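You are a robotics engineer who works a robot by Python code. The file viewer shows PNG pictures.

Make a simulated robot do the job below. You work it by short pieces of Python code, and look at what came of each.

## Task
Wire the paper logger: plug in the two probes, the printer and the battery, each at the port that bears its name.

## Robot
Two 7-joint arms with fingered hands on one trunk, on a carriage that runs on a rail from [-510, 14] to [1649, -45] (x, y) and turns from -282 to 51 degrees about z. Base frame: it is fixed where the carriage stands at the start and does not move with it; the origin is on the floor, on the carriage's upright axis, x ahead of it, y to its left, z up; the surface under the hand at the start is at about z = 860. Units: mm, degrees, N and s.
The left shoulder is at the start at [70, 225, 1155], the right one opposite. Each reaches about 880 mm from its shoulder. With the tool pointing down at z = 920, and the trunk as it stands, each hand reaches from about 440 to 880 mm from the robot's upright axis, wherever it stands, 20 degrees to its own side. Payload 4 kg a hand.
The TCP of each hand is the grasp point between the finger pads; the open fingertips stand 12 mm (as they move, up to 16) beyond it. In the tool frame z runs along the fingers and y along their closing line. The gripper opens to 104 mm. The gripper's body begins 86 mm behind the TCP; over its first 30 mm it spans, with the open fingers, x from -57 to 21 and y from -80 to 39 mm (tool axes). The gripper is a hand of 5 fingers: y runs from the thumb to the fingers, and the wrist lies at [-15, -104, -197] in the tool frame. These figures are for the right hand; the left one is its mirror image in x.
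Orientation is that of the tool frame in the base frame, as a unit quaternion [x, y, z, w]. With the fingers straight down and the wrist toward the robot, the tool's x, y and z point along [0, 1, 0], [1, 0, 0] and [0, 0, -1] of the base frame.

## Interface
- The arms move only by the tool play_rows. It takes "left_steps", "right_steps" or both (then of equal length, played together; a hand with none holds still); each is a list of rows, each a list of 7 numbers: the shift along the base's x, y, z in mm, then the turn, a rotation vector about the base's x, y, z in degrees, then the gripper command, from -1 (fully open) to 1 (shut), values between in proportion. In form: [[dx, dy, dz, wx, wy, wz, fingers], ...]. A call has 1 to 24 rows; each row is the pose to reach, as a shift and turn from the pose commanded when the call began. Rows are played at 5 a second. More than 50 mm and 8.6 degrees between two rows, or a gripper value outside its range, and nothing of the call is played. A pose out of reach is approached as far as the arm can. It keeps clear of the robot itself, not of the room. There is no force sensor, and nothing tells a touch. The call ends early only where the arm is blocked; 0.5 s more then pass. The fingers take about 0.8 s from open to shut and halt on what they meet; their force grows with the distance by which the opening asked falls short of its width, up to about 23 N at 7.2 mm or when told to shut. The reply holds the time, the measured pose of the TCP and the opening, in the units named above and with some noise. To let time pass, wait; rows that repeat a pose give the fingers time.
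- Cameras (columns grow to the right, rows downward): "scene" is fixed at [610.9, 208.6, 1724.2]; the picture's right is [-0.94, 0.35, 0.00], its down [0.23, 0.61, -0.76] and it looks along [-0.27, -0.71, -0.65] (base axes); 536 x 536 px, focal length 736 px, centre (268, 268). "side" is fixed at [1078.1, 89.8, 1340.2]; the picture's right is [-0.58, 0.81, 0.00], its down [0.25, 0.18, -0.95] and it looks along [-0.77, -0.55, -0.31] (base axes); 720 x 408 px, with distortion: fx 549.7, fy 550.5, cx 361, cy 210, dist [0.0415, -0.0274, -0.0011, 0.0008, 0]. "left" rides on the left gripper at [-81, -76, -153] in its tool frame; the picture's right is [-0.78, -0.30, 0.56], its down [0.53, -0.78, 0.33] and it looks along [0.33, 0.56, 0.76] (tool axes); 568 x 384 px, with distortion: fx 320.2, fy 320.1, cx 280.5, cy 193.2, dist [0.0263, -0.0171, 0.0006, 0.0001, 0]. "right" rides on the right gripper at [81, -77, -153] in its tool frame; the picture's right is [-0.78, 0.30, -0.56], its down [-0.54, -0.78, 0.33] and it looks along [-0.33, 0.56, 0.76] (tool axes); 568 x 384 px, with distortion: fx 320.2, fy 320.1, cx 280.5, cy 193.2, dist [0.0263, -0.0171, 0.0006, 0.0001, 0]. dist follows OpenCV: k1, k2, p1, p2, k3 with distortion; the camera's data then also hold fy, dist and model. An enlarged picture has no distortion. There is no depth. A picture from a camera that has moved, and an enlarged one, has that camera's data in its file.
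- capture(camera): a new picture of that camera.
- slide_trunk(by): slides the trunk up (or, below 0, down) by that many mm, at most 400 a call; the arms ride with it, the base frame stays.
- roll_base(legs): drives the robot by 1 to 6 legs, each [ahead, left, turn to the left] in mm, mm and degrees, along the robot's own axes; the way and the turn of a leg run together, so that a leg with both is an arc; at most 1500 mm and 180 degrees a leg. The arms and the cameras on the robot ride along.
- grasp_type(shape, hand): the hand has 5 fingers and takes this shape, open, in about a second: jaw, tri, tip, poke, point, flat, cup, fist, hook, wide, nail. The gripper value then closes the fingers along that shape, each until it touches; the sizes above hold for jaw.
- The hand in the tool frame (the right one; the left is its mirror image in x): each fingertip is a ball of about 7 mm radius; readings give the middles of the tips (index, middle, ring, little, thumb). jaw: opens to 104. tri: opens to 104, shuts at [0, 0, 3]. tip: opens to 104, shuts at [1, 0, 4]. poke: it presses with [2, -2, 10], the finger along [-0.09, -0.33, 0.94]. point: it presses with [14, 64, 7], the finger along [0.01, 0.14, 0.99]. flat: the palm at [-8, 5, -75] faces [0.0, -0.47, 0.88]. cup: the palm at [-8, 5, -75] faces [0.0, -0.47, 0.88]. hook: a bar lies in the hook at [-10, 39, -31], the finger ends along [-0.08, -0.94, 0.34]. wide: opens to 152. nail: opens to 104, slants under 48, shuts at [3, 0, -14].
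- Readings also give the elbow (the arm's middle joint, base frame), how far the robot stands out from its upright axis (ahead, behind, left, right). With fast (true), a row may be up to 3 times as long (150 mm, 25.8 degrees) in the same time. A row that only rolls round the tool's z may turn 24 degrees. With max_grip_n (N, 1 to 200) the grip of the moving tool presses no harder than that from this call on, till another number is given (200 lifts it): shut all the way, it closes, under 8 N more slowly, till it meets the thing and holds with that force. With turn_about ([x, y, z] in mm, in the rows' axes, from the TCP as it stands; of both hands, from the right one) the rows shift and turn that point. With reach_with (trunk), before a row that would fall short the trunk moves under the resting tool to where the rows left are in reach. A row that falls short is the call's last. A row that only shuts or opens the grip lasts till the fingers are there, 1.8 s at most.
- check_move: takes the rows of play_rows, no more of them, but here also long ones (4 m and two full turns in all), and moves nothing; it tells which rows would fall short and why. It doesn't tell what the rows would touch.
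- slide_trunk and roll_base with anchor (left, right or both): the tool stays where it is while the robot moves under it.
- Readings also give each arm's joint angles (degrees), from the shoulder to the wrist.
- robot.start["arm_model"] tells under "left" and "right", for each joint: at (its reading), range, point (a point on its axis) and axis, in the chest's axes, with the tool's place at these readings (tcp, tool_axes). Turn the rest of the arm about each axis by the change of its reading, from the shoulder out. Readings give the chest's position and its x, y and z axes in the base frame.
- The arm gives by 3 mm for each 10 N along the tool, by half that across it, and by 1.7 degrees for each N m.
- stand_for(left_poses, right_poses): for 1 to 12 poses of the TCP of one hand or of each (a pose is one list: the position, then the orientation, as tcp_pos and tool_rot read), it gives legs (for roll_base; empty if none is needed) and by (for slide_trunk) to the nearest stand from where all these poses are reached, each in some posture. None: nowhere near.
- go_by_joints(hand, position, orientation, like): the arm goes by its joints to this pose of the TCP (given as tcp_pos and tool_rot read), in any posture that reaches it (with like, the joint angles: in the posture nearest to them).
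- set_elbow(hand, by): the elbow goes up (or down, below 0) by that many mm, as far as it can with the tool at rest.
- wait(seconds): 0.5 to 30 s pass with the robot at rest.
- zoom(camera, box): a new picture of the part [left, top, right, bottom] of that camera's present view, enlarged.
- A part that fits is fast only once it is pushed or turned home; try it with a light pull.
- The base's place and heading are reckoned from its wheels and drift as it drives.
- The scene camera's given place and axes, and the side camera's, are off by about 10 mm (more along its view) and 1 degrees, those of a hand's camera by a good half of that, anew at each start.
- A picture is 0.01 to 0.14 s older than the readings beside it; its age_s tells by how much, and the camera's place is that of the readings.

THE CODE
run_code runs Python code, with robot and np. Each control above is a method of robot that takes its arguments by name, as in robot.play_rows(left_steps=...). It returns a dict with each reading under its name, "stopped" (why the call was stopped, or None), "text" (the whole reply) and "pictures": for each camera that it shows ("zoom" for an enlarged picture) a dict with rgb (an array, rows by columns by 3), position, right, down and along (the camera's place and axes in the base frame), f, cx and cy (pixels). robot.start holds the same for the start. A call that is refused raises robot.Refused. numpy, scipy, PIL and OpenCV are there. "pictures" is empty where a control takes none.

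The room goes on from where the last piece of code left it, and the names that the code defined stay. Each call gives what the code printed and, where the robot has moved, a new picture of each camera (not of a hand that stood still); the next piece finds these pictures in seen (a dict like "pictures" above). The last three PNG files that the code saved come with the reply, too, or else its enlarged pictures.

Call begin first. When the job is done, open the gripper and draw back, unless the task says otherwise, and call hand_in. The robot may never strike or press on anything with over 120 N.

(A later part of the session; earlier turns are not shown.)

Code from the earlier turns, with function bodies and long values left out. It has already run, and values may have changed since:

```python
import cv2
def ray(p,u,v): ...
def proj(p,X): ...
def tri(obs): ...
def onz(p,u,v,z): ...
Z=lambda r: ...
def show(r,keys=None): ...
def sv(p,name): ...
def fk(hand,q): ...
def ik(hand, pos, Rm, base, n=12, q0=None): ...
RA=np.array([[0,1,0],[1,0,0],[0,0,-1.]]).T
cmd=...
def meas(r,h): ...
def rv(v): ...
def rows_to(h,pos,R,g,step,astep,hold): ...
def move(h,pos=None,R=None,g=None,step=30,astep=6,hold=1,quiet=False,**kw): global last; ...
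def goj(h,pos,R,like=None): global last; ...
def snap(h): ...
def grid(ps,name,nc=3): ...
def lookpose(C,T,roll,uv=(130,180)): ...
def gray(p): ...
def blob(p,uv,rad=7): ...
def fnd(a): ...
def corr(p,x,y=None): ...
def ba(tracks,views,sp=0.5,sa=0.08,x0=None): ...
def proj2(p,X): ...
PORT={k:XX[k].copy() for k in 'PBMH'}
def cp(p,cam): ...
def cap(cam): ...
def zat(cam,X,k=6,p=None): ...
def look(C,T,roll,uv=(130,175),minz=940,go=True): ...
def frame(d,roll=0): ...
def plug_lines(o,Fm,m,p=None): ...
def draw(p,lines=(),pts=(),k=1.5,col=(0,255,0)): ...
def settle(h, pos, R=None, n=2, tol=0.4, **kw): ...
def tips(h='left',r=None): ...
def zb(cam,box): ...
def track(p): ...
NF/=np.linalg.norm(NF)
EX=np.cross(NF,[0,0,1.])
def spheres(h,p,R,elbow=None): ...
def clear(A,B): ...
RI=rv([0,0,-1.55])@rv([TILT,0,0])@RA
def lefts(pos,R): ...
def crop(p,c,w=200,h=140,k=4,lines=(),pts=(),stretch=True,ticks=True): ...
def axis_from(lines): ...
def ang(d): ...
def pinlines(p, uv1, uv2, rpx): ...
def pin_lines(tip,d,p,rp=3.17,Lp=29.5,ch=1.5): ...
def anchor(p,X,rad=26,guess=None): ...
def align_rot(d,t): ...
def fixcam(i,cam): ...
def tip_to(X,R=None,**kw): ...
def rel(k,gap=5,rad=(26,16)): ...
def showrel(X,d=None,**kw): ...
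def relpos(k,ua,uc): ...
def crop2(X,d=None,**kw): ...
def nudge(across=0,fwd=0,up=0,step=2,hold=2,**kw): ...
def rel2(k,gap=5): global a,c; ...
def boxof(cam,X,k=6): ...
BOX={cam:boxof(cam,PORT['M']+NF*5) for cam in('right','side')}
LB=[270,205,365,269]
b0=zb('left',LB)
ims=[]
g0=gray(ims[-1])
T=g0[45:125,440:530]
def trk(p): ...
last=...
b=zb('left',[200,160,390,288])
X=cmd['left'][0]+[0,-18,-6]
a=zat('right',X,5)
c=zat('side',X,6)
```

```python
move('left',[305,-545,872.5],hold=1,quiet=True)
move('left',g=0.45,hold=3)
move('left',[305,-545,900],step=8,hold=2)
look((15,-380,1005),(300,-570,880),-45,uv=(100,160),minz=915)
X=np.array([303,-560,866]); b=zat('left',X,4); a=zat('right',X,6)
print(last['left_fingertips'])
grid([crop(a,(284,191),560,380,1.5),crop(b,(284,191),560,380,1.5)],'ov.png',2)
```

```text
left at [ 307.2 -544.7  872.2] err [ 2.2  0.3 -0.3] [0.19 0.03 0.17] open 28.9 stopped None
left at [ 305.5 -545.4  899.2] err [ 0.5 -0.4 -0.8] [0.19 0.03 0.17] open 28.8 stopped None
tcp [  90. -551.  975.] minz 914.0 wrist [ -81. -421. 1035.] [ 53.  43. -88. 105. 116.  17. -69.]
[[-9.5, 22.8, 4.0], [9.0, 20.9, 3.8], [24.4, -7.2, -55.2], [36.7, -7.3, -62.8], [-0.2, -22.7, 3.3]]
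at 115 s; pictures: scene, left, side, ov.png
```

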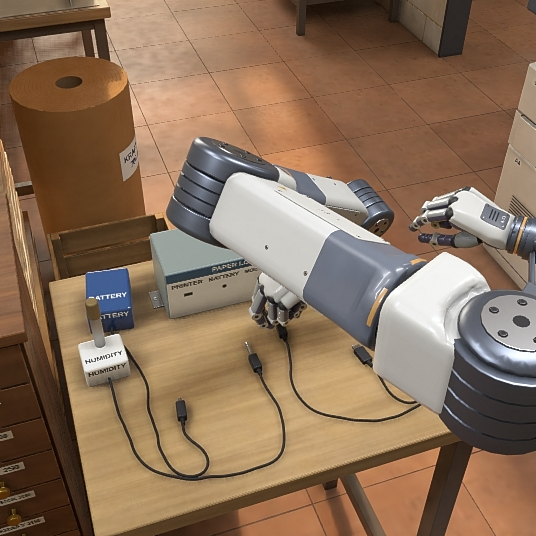

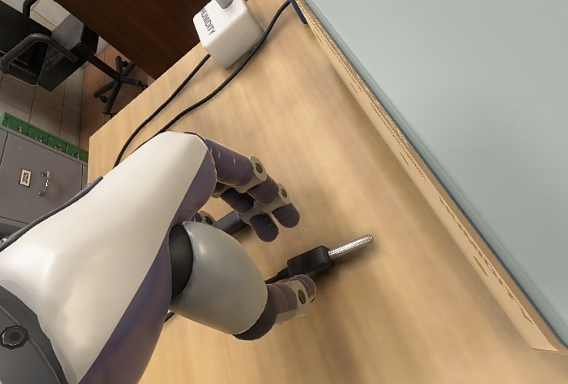

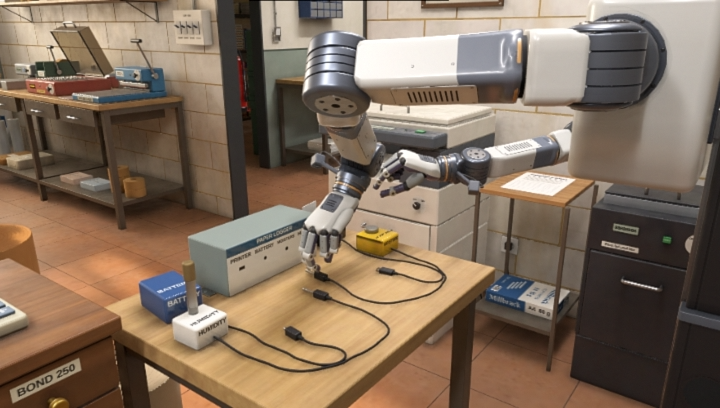

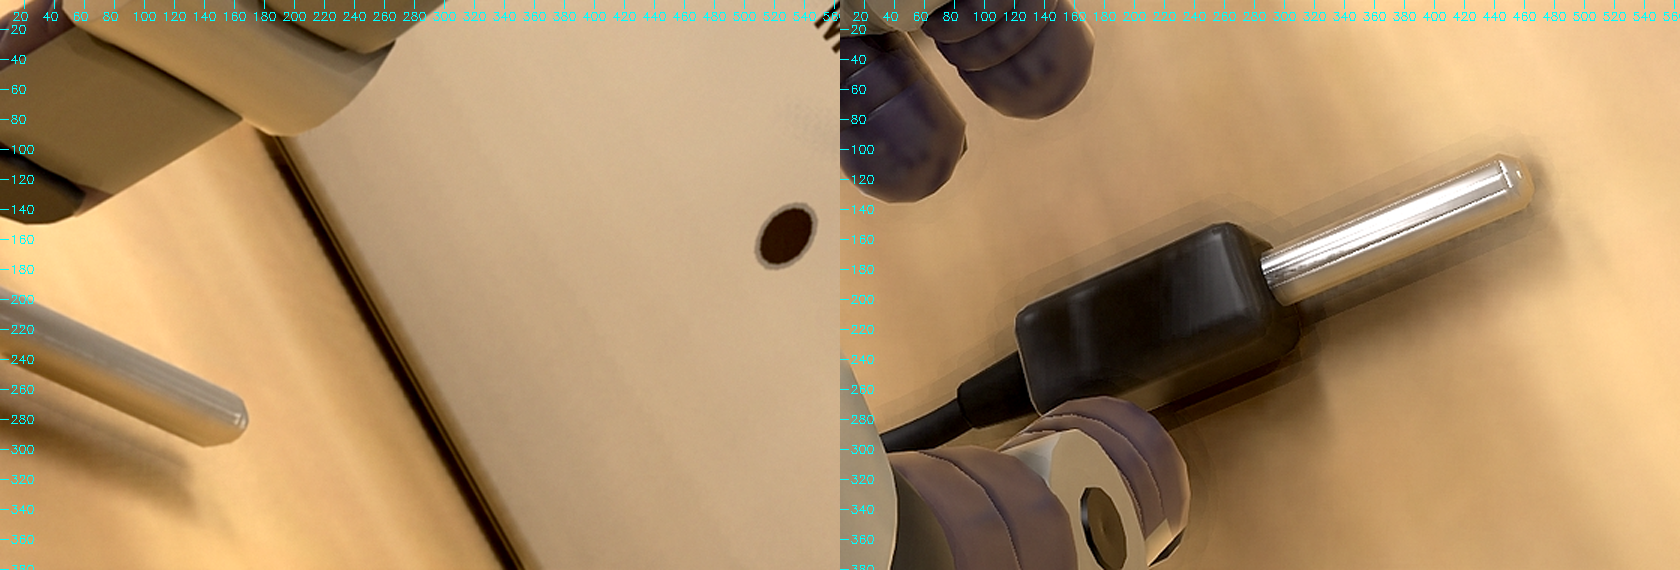

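```python
ZP=866.2
tp,bs,rl=[onz(b,*uv,ZP) for uv in[(460,119),(292,188),(88,272)]]; print(tp,bs,rl,np.linalg.norm(tp-bs),np.linalg.norm(rl-bs))
aa=anchor(a,PORT['M']); print(tri([(aa,162,284),(b,460,119)]))
d=(tp-rl)/np.linalg.norm(tp-rl); yaw=np.degrees(np.arctan2(d[0],-d[1])); print(yaw)
TILT=-2
RG=rv([0,0,yaw])@rv([TILT,0,0])@RA
gp=bs-d*14.7; gp[2]=872.2; print(gp)
move('left',gp+[0,0,22],RG,hold=1,quiet=True)
move('left',gp,step=5,hold=2)
b0=zb('left',[200,160,390,288])
sv(b0,'a.png')
```

```text
[ 299.17 -590.27  866.2 ] [ 302.87 -561.13  866.2 ] [ 307.85 -521.6   866.2 ] 29.371863871073156 39.84162920638217
right hole at [527.64 157.99] shift [8.88 5.91]
(array([ 299.64, -589.67,  866.88]), [0.9, 0.9])
-7.209358516262922
[ 304.71 -546.55  872.2 ]
left at [ 305.  -545.1  873.7] err [0.29 1.45 1.5 ] [-0.27  0.06  0.15] open 28.8 stopped None
at 117 s; pictures: scene, left, side, a.png
```

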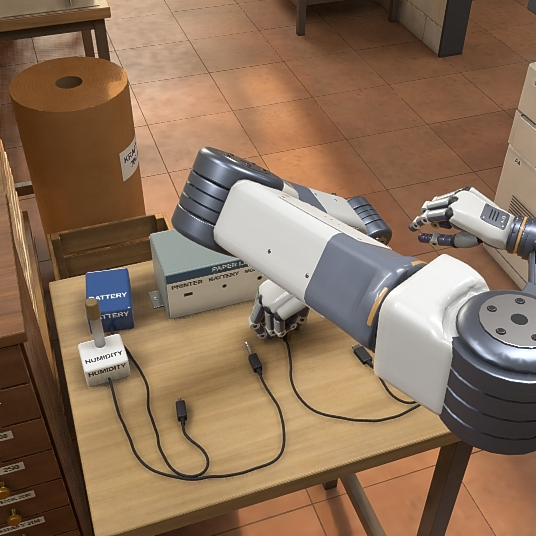

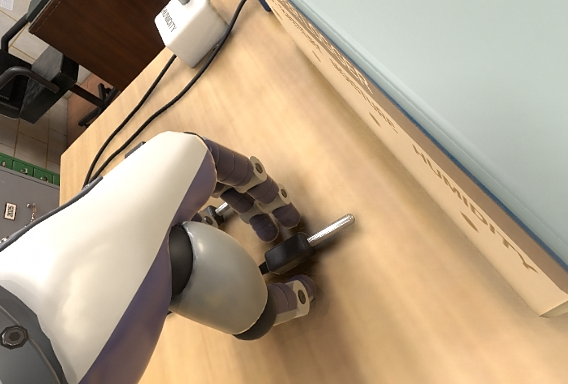

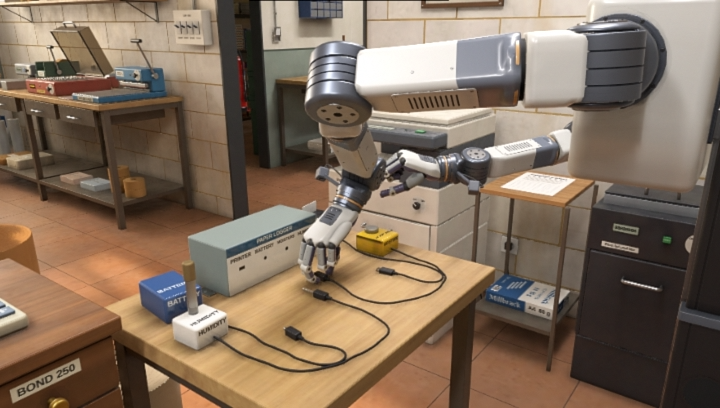

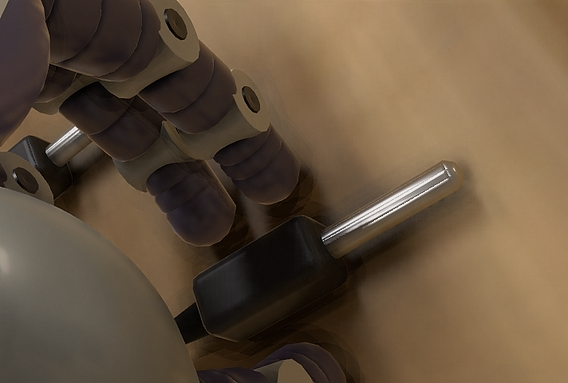

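```python
def intool(X,h='left'):
    p,R=meas(last,h); return R.T@(np.array(X)-p)
zr=last['left_tcp_pos'][2]-cmd['left'][0][2]
print('base in tool',intool(onz(b0,326,243,ZP+zr)),'tip',intool(onz(b0,458,172,ZP+zr)))
move('left',g=1.0,hold=5,max_grip_n=15); print(last['left_fingertips'])
b1=zb('left',[200,160,390,288])
RI=rv([0,0,-1.55])@rv([TILT,0,0])@RA
move('left',cmd['left'][0]+[0,0,20],step=6,hold=0,quiet=True)
move('left',PORT['M']+NF*(44+22)+[0,0,6],RI,step=10,hold=3); print(last['left_fingertips'])
b2=zb('left',[200,160,390,288])
ims=[zb('left',LB)]; g0=gray(ims[0]); T=g0[45:145,420:530]
def trk(p):
    m=cv2.matchTemplate(gray(p),T,cv2.TM_CCOEFF_NORMED); _,s,_,l=cv2.minMaxLoc(m); return (l[0]-420,l[1]-45,round(s,2))
for i in range(4):
    r=robot.wait(seconds=0.7); last=r; print(trk(zb('left',LB)))
b=zb('left',LB); a=anchor(zb('right',BOX['right']),PORT['M']); c=anchor(zb('side',BOX['side']),PORT['M'],16)
grid([b1,b2,a,b],'ov.png',2)
```

```text
base in tool [-15.51   1.53   6.62] tip [-44.92   0.57   7.79]
left at [ 304.9 -545.   873.8] err [0.19 1.55 1.6 ] [-0.27  0.06  0.15] open 10.4 stopped None
[[-8.7, 10.1, 3.5], [8.1, 10.6, 2.6], [24.3, -6.3, -64.9], [35.3, -5.6, -69.9], [-0.6, -13.1, 2.0]]
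left at [ 314.1 -562.   915.5] err [-0.51 -0.65  0.11] [0.22 0.13 0.09] open 10.6 stopped None
[[-8.7, 10.1, 3.5], [8.6, 11.3, 2.5], [24.7, -4.0, -65.6], [36.9, -4.6, -71.2], [-0.6, -13.1, 2.0]]
(0, 0, 1.0)
(0, 0, 0.99)
(0, 0, 1.0)
(2, -12, 0.95)
right hole at [319.06 205.47] shift [8.85 5.85]
side hole at [350.99 200.71] shift [0.07 0.47]
at 125 s; pictures: scene, left, side, ov.png
```

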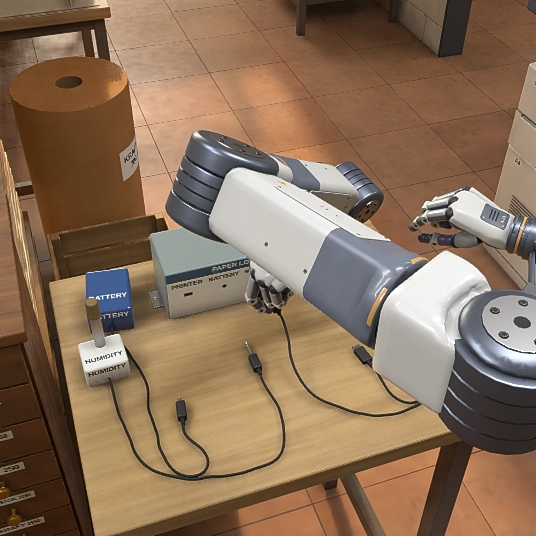

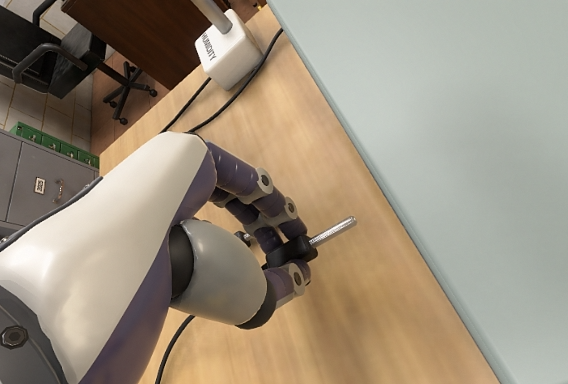

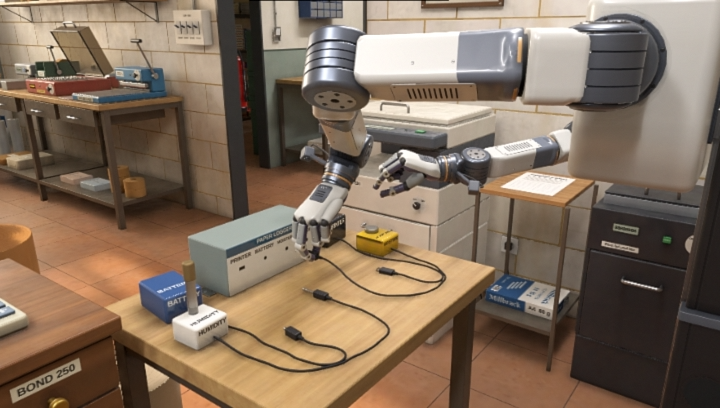

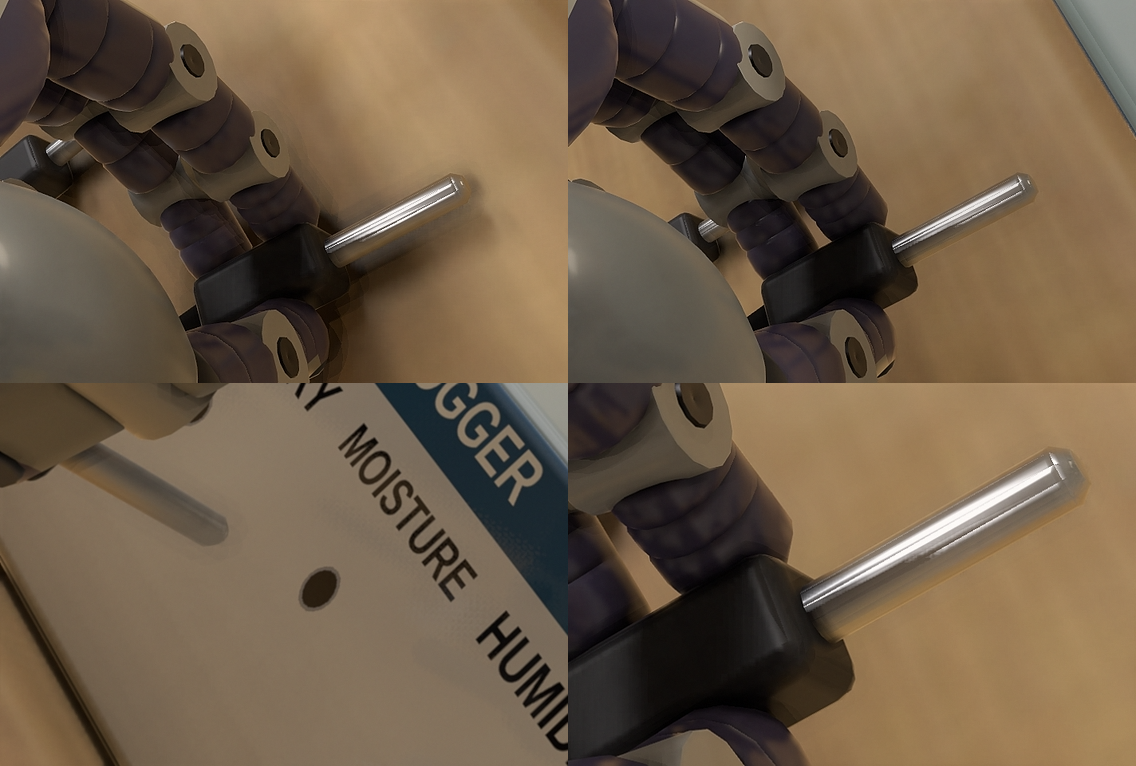

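```python
def watch(n,dt=0.7):
    global last
    for i in range(n):
        r=robot.wait(seconds=dt); last=r; ft=np.array(r['left_fingertips']); print(r['time_s'],trk(zb('left',LB)),ft[0],ft[1],ft[2],ft[4],r['left_opening'])
watch(14)
sv(zb('left',[200,160,390,288]),'a.png')
```

```text
125.3 (2, -12, 0.95) [-9.9 10.9  4.7] [ 8.6 11.3  2.5] [ 24.7  -4.  -65.6] [ -1.4 -13.3   2.3] 10.3
126.0 (2, -12, 0.95) [-9.7  9.4  4.2] [ 8.6 11.3  2.5] [ 24.7  -4.  -65.6] [ -0.6 -13.1   1.9] 10.2
126.7 (-3, -15, 0.93) [-9.4 10.7  4.1] [ 8.6 11.3  2.5] [ 24.7  -4.  -65.6] [ -0.6 -13.1   1.9] 10.5
127.4 (-4, -12, 0.95) [-9.   9.8  3.8] [ 9.9 10.8  4.1] [ 24.7  -4.  -65.6] [ -0.6 -13.1   1.9] 9.9
128.1 (-7, -8, 0.96) [-9.   9.8  3.8] [ 9.9 10.8  4.1] [ 24.7  -4.  -65.6] [ -0.3 -13.    2.4] 9.8
128.8 (-7, -8, 0.96) [-9.   9.8  3.8] [ 9.9 10.8  4.1] [ 24.7  -4.  -65.6] [ -0.3 -13.    2.4] 9.8
129.5 (-7, -8, 0.96) [-9.   9.8  3.8] [ 9.9 10.8  4.1] [ 24.7  -4.  -65.6] [ -0.3 -13.    2.4] 9.8
130.2 (-7, -8, 0.96) [-9.   9.8  3.8] [ 9.9 10.8  4.1] [ 24.7  -4.  -65.6] [ -0.3 -13.    2.4] 9.8
130.9 (-7, -8, 0.96) [-9.   9.8  3.8] [ 9.9 10.8  4.1] [ 24.7  -4.  -65.6] [ -0.3 -13.    2.4] 9.8
131.6 (-7, -8, 0.96) [-9.   9.8  3.8] [ 9.9 10.8  4.1] [ 24.7  -4.  -65.6] [ -0.3 -13.    2.4] 9.8
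132.3 (-1, 3, 0.99) [-8.4  9.4  3.9] [ 9.2 11.3  3.8] [ 24.7  -4.  -65.6] [ -0.3 -13.    2.4] 10.4
133.0 (-1, 3, 0.99) [-8.4  9.4  3.9] [ 9.2 11.3  3.8] [ 24.7  -4.  -65.6] [ -0.3 -13.    2.4] 10.4
133.7 (-1, 3, 0.99) [-8.4  9.4  3.9] [ 9.2 11.3  3.8] [ 24.7  -4.  -65.6] [ -0.3 -13.    2.4] 10.4
134.4 (-1, 3, 0.99) [-8.4  9.4  3.9] [ 9.2 11.3  3.8] [ 24.7  -4.  -65.6] [ -0.3 -13.    2.4] 10.4
at 134 s; pictures: scene, side, a.png
```

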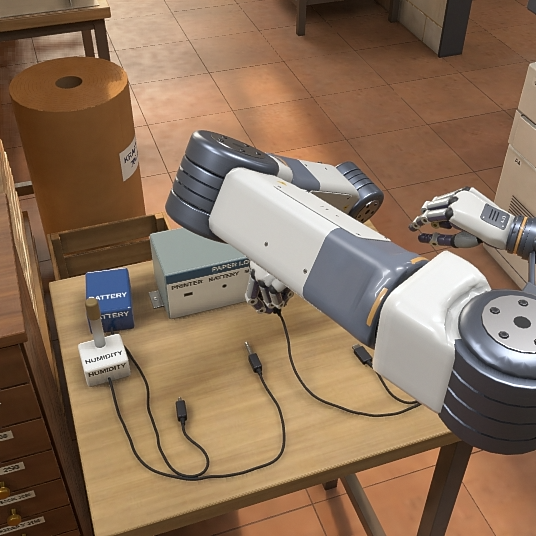

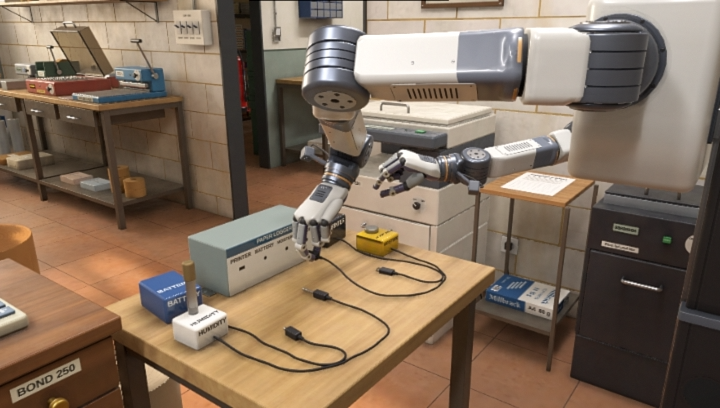

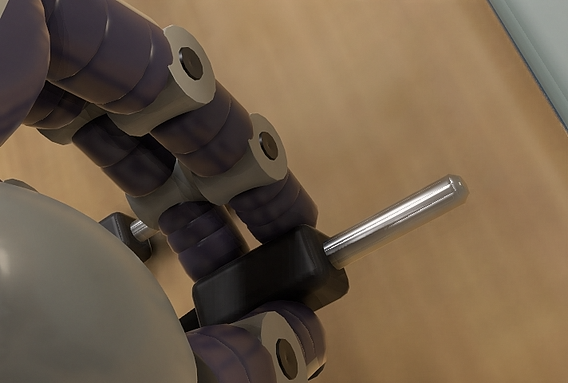

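```python
move('left',hold=3,max_grip_n=7)
watch(14)
sv(zb('left',[200,160,390,288]),'a.png')
```

```text
left at [ 314.  -561.8  915.3] err [-0.61 -0.45 -0.09] [ 0.3   0.05 -0.07] open 10.4 stopped None
136.1 (2, 12, 0.95) [-8.9 10.7  3.8] [ 9.3 10.5  4.1] [ 24.7  -4.  -65.6] [ -0.2 -14.    3.3] 11.3
136.8 (1, 12, 0.95) [-8.9 10.7  3.8] [ 9.3 10.5  4.1] [ 24.7  -4.  -65.6] [ -0.2 -14.    3.3] 11.3
137.5 (1, 12, 0.95) [-8.9 10.7  3.8] [ 9.3 10.5  4.1] [ 24.7  -4.  -65.6] [ -0.2 -14.    3.3] 11.3
138.2 (1, 12, 0.95) [-8.9 10.7  3.8] [ 9.3 10.5  4.1] [ 24.7  -4.  -65.6] [ -0.2 -14.    3.3] 11.3
138.9 (1, 12, 0.95) [-8.9 10.7  3.8] [ 9.3 10.5  4.1] [ 24.7  -4.  -65.6] [ -0.2 -14.    3.3] 11.3
139.6 (5, -1, 0.95) [-8.9 10.7  3.8] [ 8.9 11.4  2.7] [ 24.7  -4.  -65.6] [ -1.  -15.2   2.8] 10.9
140.3 (5, -2, 0.94) [-8.9 10.7  3.8] [ 8.9 11.4  2.7] [ 24.7  -4.  -65.6] [ -1.  -15.2   2.8] 10.7
141.0 (4, -9, 0.92) [-8.4 10.4  4.5] [ 8.9 11.4  2.7] [ 24.7  -4.  -65.6] [ -0.3 -14.1   3.8] 8.1
141.7 (3, -9, 0.9) [-8.4 10.4  4.5] [ 8.9 11.4  2.7] [ 24.7  -4.  -65.6] [ -0.3 -14.1   3.8] 8.4
142.4 (3, 2, 0.98) [-8.4 10.4  4.5] [ 7.9 11.2  3.7] [ 24.7  -4.  -65.6] [ -0.3 -14.1   3.8] 8.9
143.1 (3, 2, 0.98) [-8.4 10.4  4.5] [ 7.9 11.2  3.7] [ 24.7  -4.  -65.6] [ -0.3 -14.1   3.8] 8.9
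143.8 (3, 2, 0.98) [-8.4 10.4  4.5] [ 7.9 11.2  3.7] [ 24.7  -4.  -65.6] [ -0.3 -14.1   3.8] 8.9
144.5 (3, 2, 0.98) [-8.4 10.4  4.5] [ 7.9 11.2  3.7] [ 24.7  -4.  -65.6] [ -0.3 -14.1   3.8] 8.9
145.2 (3, 2, 0.98) [-8.4 10.4  4.5] [ 7.9 11.2  3.7] [ 24.7  -4.  -65.6] [ -0.3 -14.1   3.8] 8.9
at 145 s; pictures: scene, side, a.png
```

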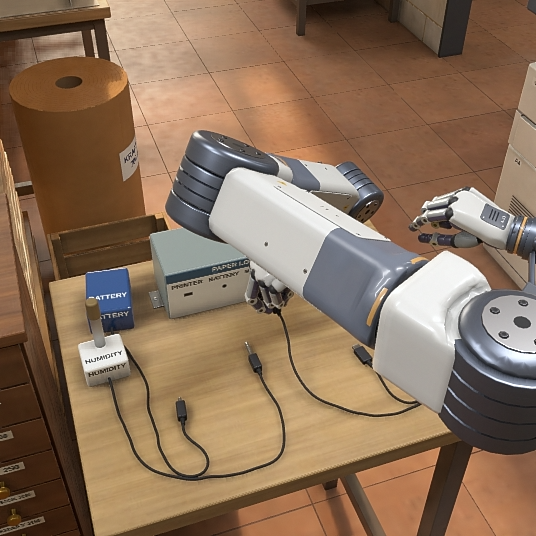

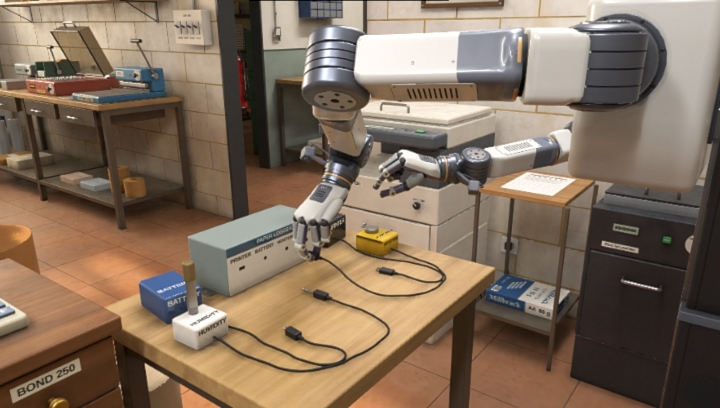

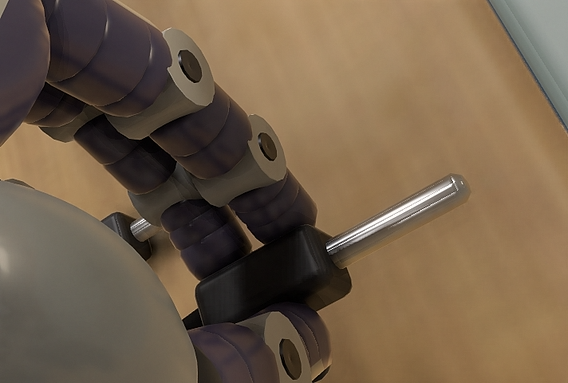

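```python
move('left',hold=2,max_grip_n=12,quiet=True)
b=zb('left',LB); a=anchor(zb('right',BOX['right']),PORT['M']); c=anchor(zb('side',BOX['side']),PORT['M'],16); A0,C0=a,c
grid([crop(a,(150,110),240,170,3.5),crop(b,(380,165),340,240,2.5)],'ov.png',2)
```

```text
right hole at [319.06 205.49] shift [8.87 5.95]
side hole at [350.99 200.72] shift [0.07 0.48]
at 146 s; pictures: scene, side, ov.png
```

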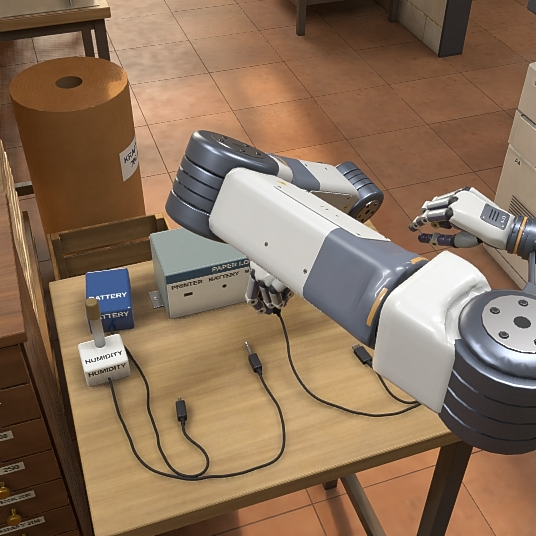

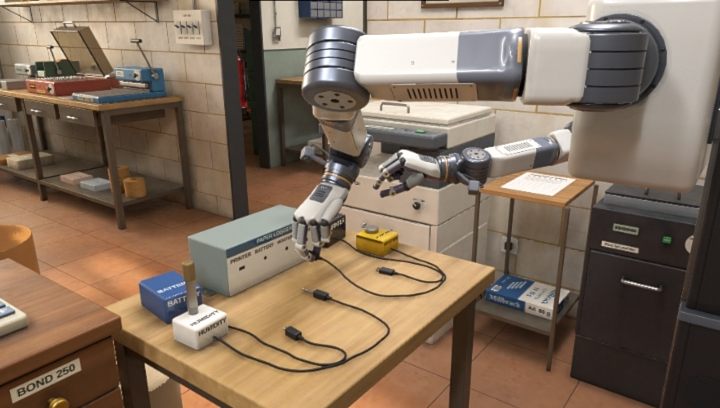

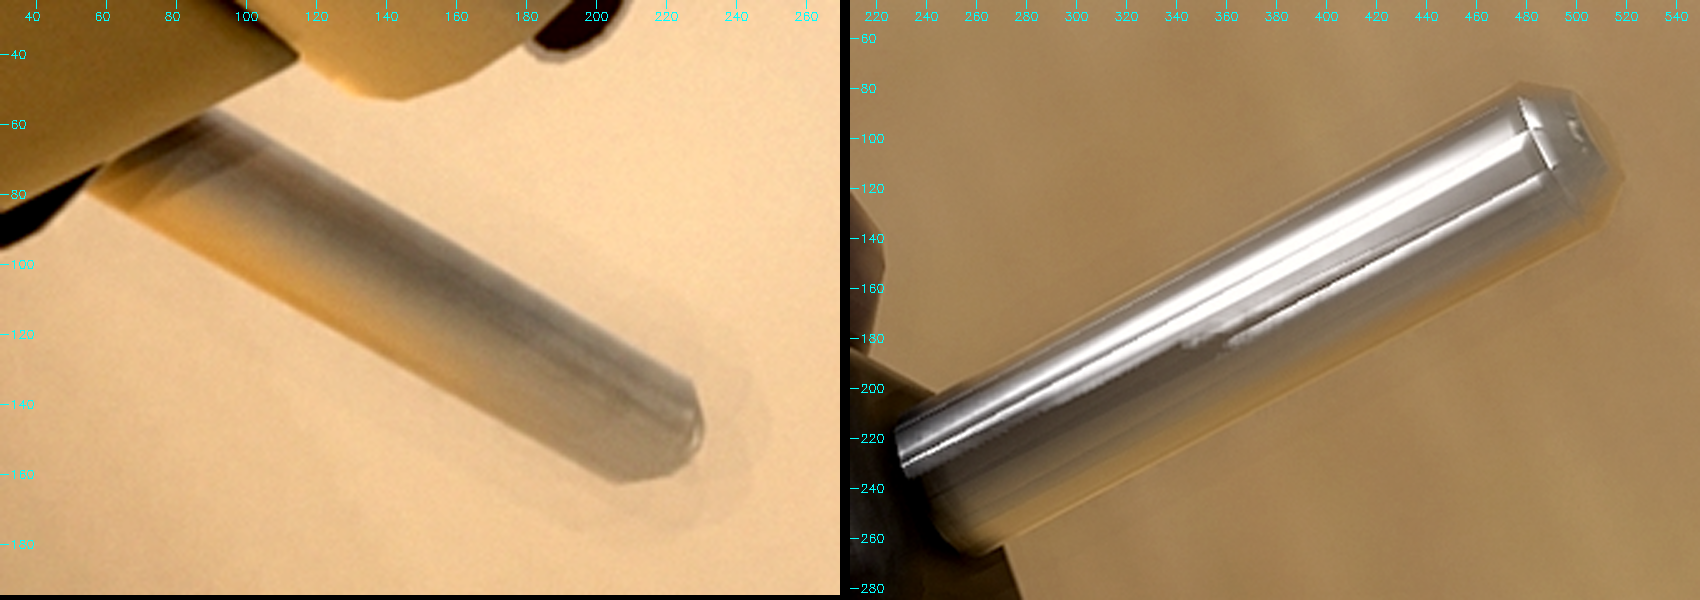

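```python
def axis_edges(views_):
    # each: (picture, edge1 (two px), edge2 (two px)); the axis lies in the bisecting plane
    N=[]
    for p,e1,e2 in views_:
        n1=np.cross(ray(p,*e1[0])[1],ray(p,*e1[1])[1]); n2=np.cross(ray(p,*e2[0])[1],ray(p,*e2[1])[1])
        n=n1/np.linalg.norm(n1)+n2/np.linalg.norm(n2); N.append(n/np.linalg.norm(n))
    d=np.linalg.svd(np.array(N))[2][-1]; return d if d[1]<0 else -d
d=axis_edges([(a,[(95,57),(226,132)],[(56,80),(203,160)]),(b,[(243,201),(478,78)],[(268,264),(508,136)])]); print(ang(d))
tip,er=tri([(a,222,150),(b,507,100)]); print(tip,er,tip-PORT['M'])
TT=cmd['left'][1].T@(tip-cmd['left'][0]); print(TT)
Rn=align_rot(d,-NF)@cmd['left'][1]
tip_to(PORT['M']+NF*4,Rn,step=6,hold=2)
rel2('M'); print(trk(zb('left',LB))); showrel(PORT['M']+NF*4)
```

```text
yaw -2.8 pitch 1.3
[ 309.76 -604.64  910.55] [0.1, 0.1] [-3.07 22.68  1.16]
[-43.21  -3.68   6.35]
left at [ 315.4 -577.9  915.3] err [-0.29  2.07  0.07] [ 0.03 -0.12 -0.24] open 7.6 stopped None
(-18, 14, 0.87)
at 147 s; pictures: scene, left, side, ov.png
```

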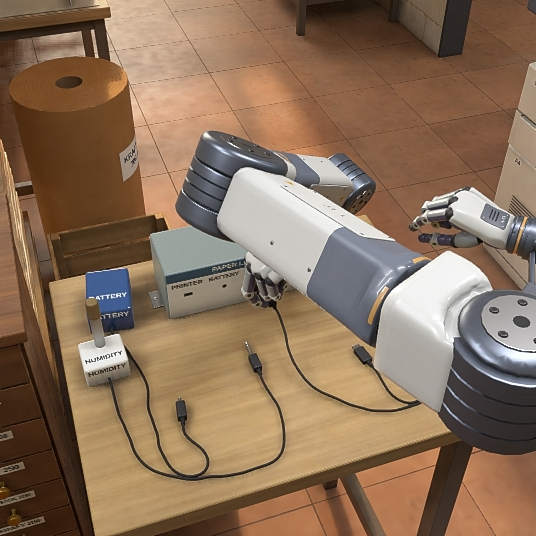

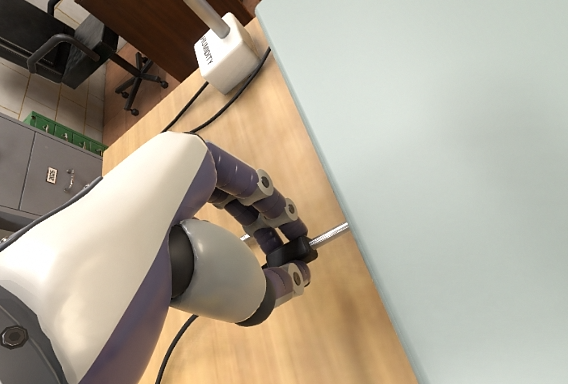

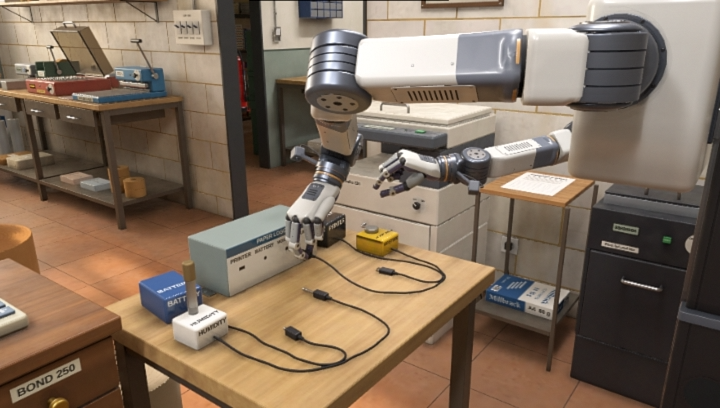

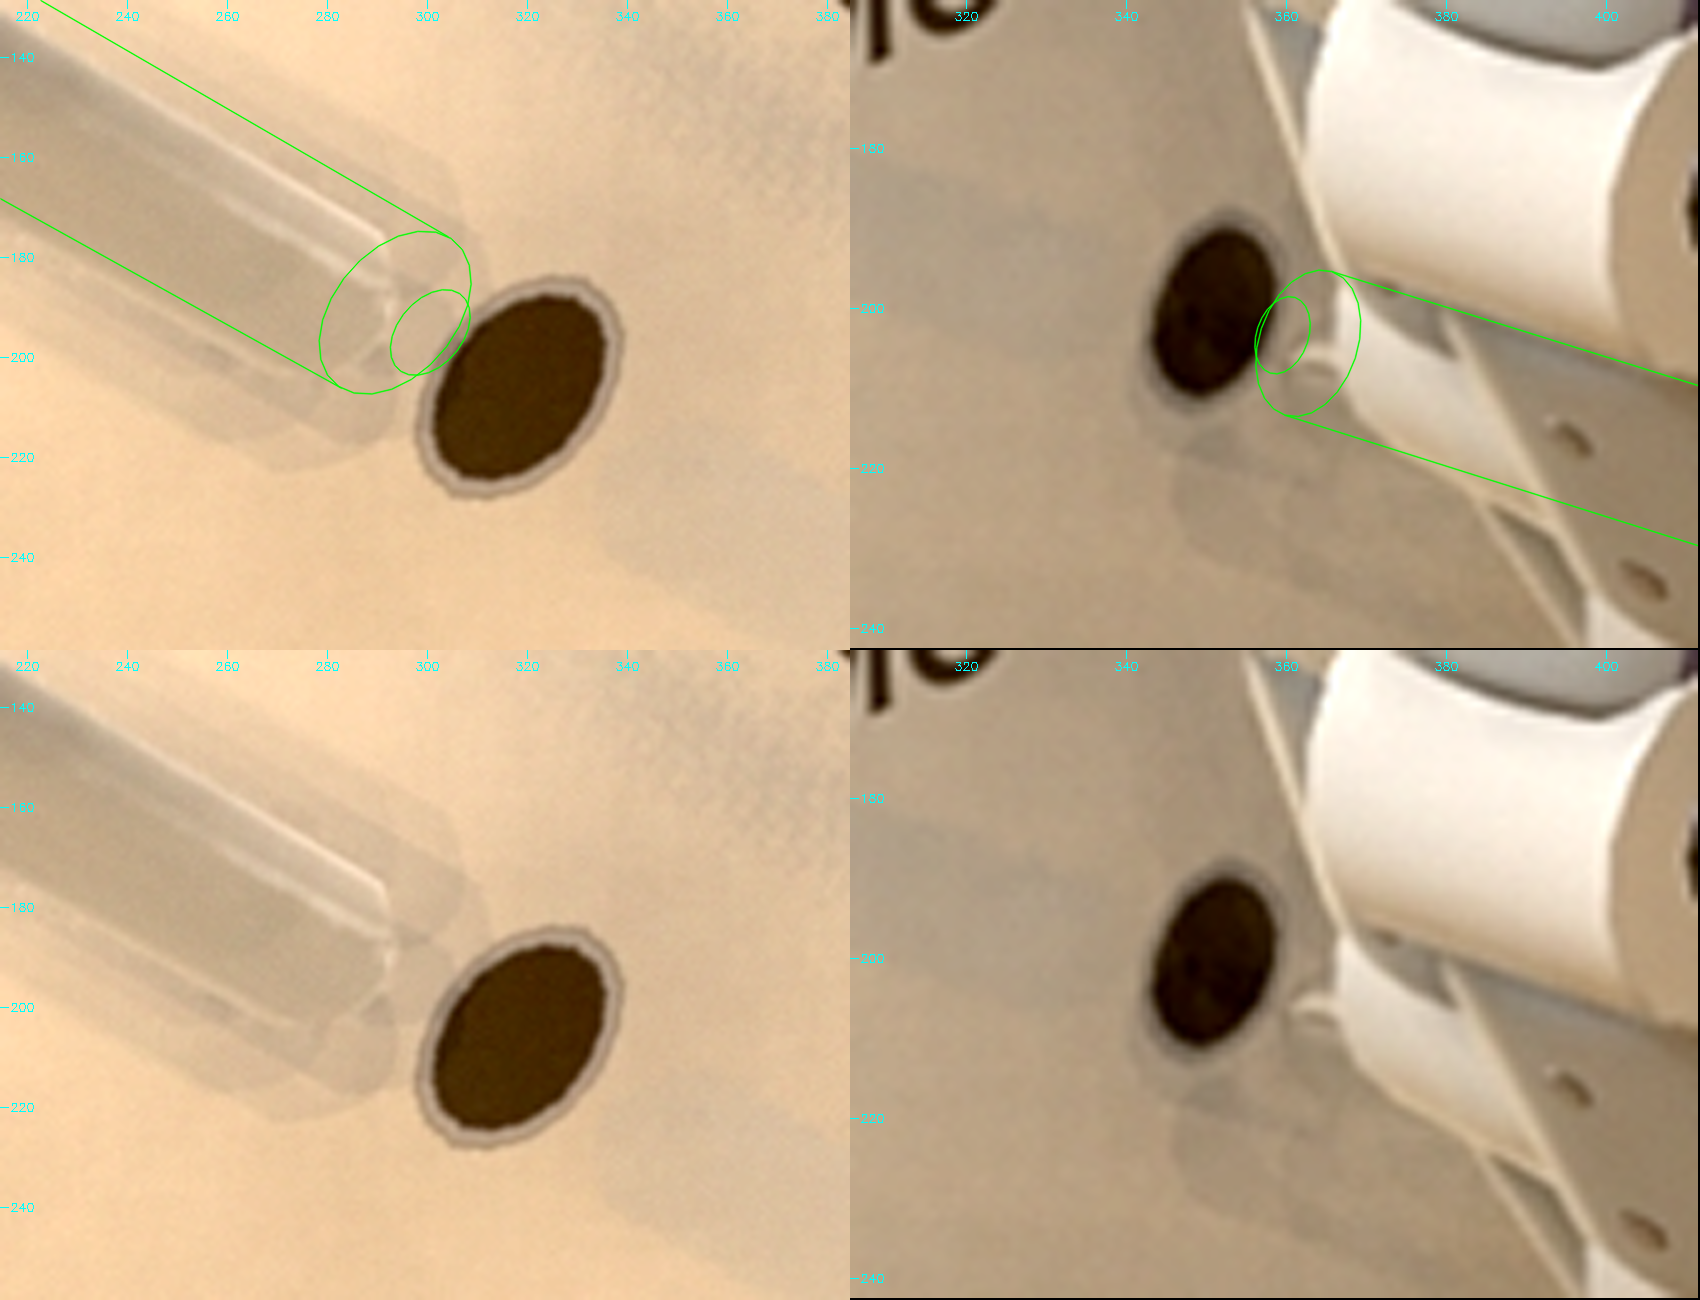

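```python
X=relpos('M',(285,193),(363.7,209)); e=X-PORT['M']
nudge(-(e@EX),e@NF-1.2,-e[2])
rel2('M'); showrel(PORT['M']+NF*1.2)
```

```text
tip - port: across 0.35 gap 6.13 up -1.28 [0.1, 0.1]
left at [ 315.9 -583.5  915.5] err [ 0.69  1.39 -1.01] [ 0.03 -0.29 -0.08] open 7.6 stopped None
at 148 s; pictures: scene, left, side, ov.png
```

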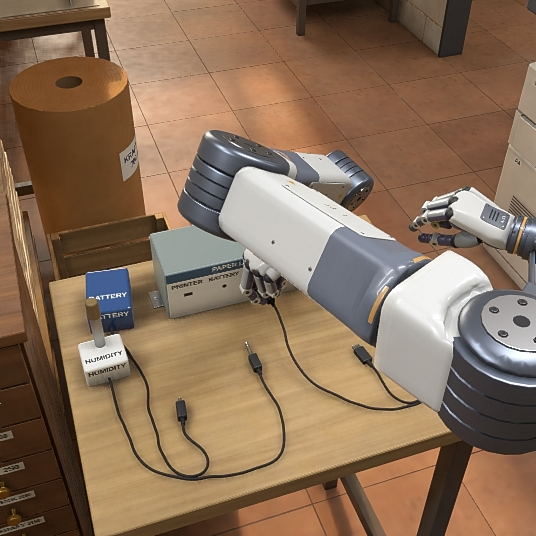

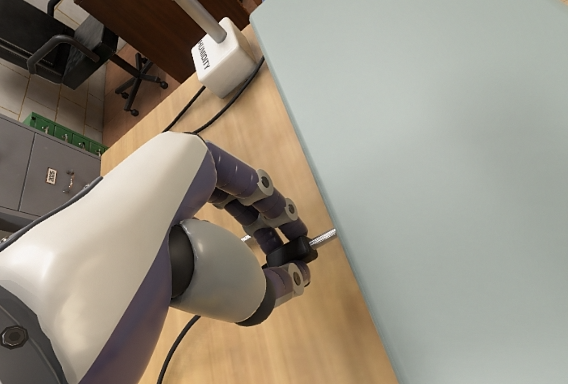

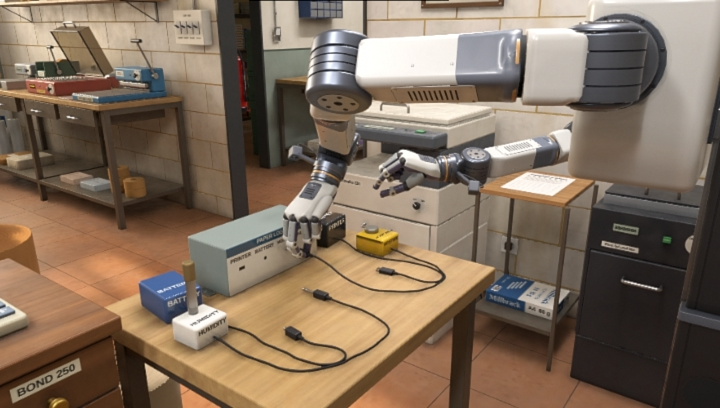

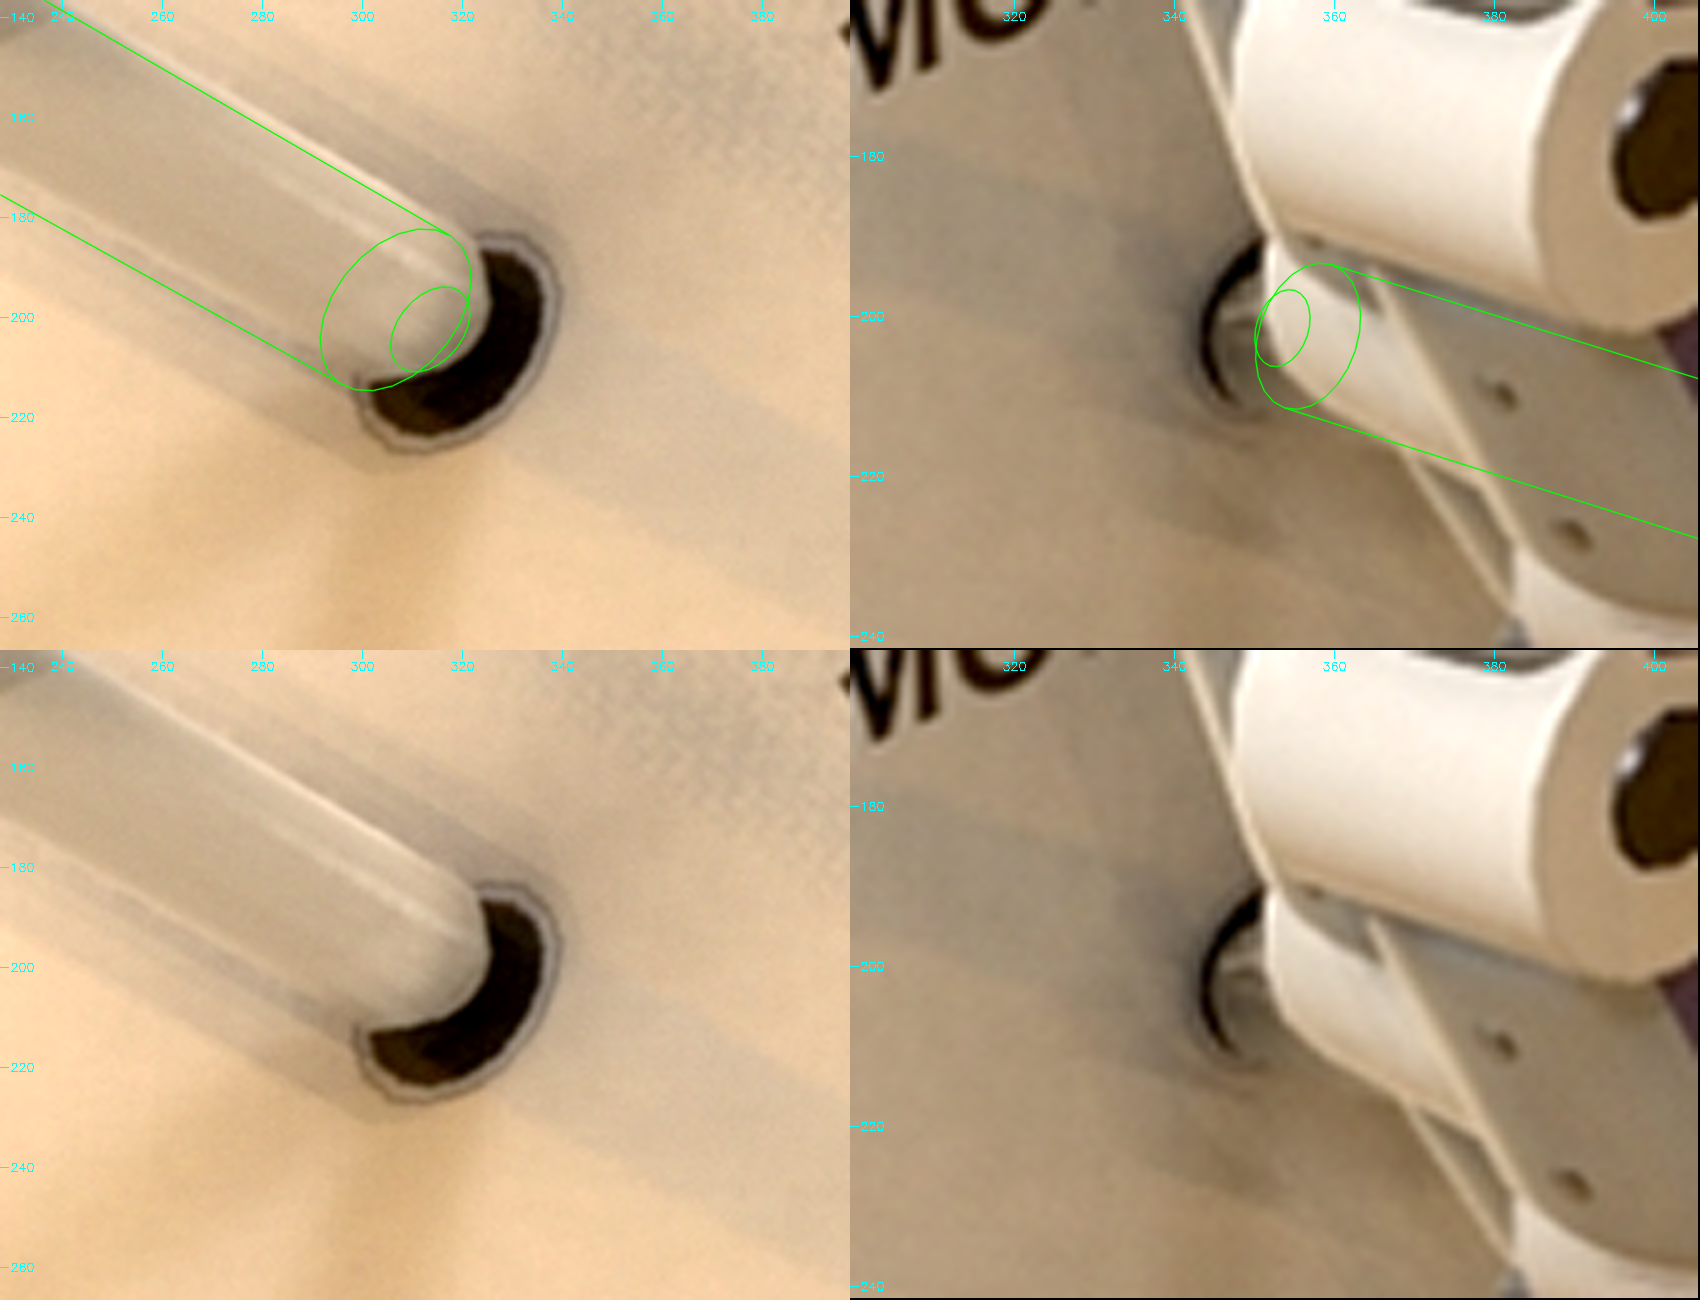

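```python
X=relpos('M',(317,200),(348.5,201.5)); e=X-PORT['M']
def pair():
    rel2('M'); 
    return np.vstack([crop(a,proj2(a,PORT[KEY])[0]+[-15,-10],130,90,3,ticks=False),crop(c,proj2(c,PORT[KEY])[0]+[8,0],65,45,6,ticks=False)])
KEY='M'
seq=[]
nudge(-0.8,0.3,0,hold=1); seq.append(pair())
for i in range(3):
    nudge(0,0.8,0,hold=1); seq.append(pair()); print(np.array(last['left_fingertips'])[[0,1,4]].ravel())
grid(seq,'ov.png',4)
```

```text
tip - port: across 1.31 gap 0.09 up 0.22 [0.1, 0.1]
left at [ 315.6 -583.8  916.4] err [ 1.2   1.36 -0.11] [ 0.03 -0.29 -0.08] open 7.6 stopped None
left at [ 316.5 -586.3  917.7] err [ 2.12 -0.34  1.19] [ 0.03 -0.29 -0.08] open 7.6 stopped None
[-10.   10.3   4.2   9.8  11.1   3.7  -0.2 -14.2   3. ]
left at [ 316.5 -588.2  914.3] err [ 2.14 -1.44 -2.21] [-0.05 -0.37 -0.16] open 7.5 stopped None
[ -8.3   9.9   4.1   9.8  11.1   3.7   0.3 -14.3   2.9]
left at [ 316.5 -587.4  916.5] err [ 2.16  0.16 -0.01] [-0.05 -0.37 -0.16] open 7.4 stopped None
[-10.3   9.6   4.3   9.8  11.1   3.7   0.3 -14.3   2.9]
at 151 s; pictures: scene, left, side, ov.png
```

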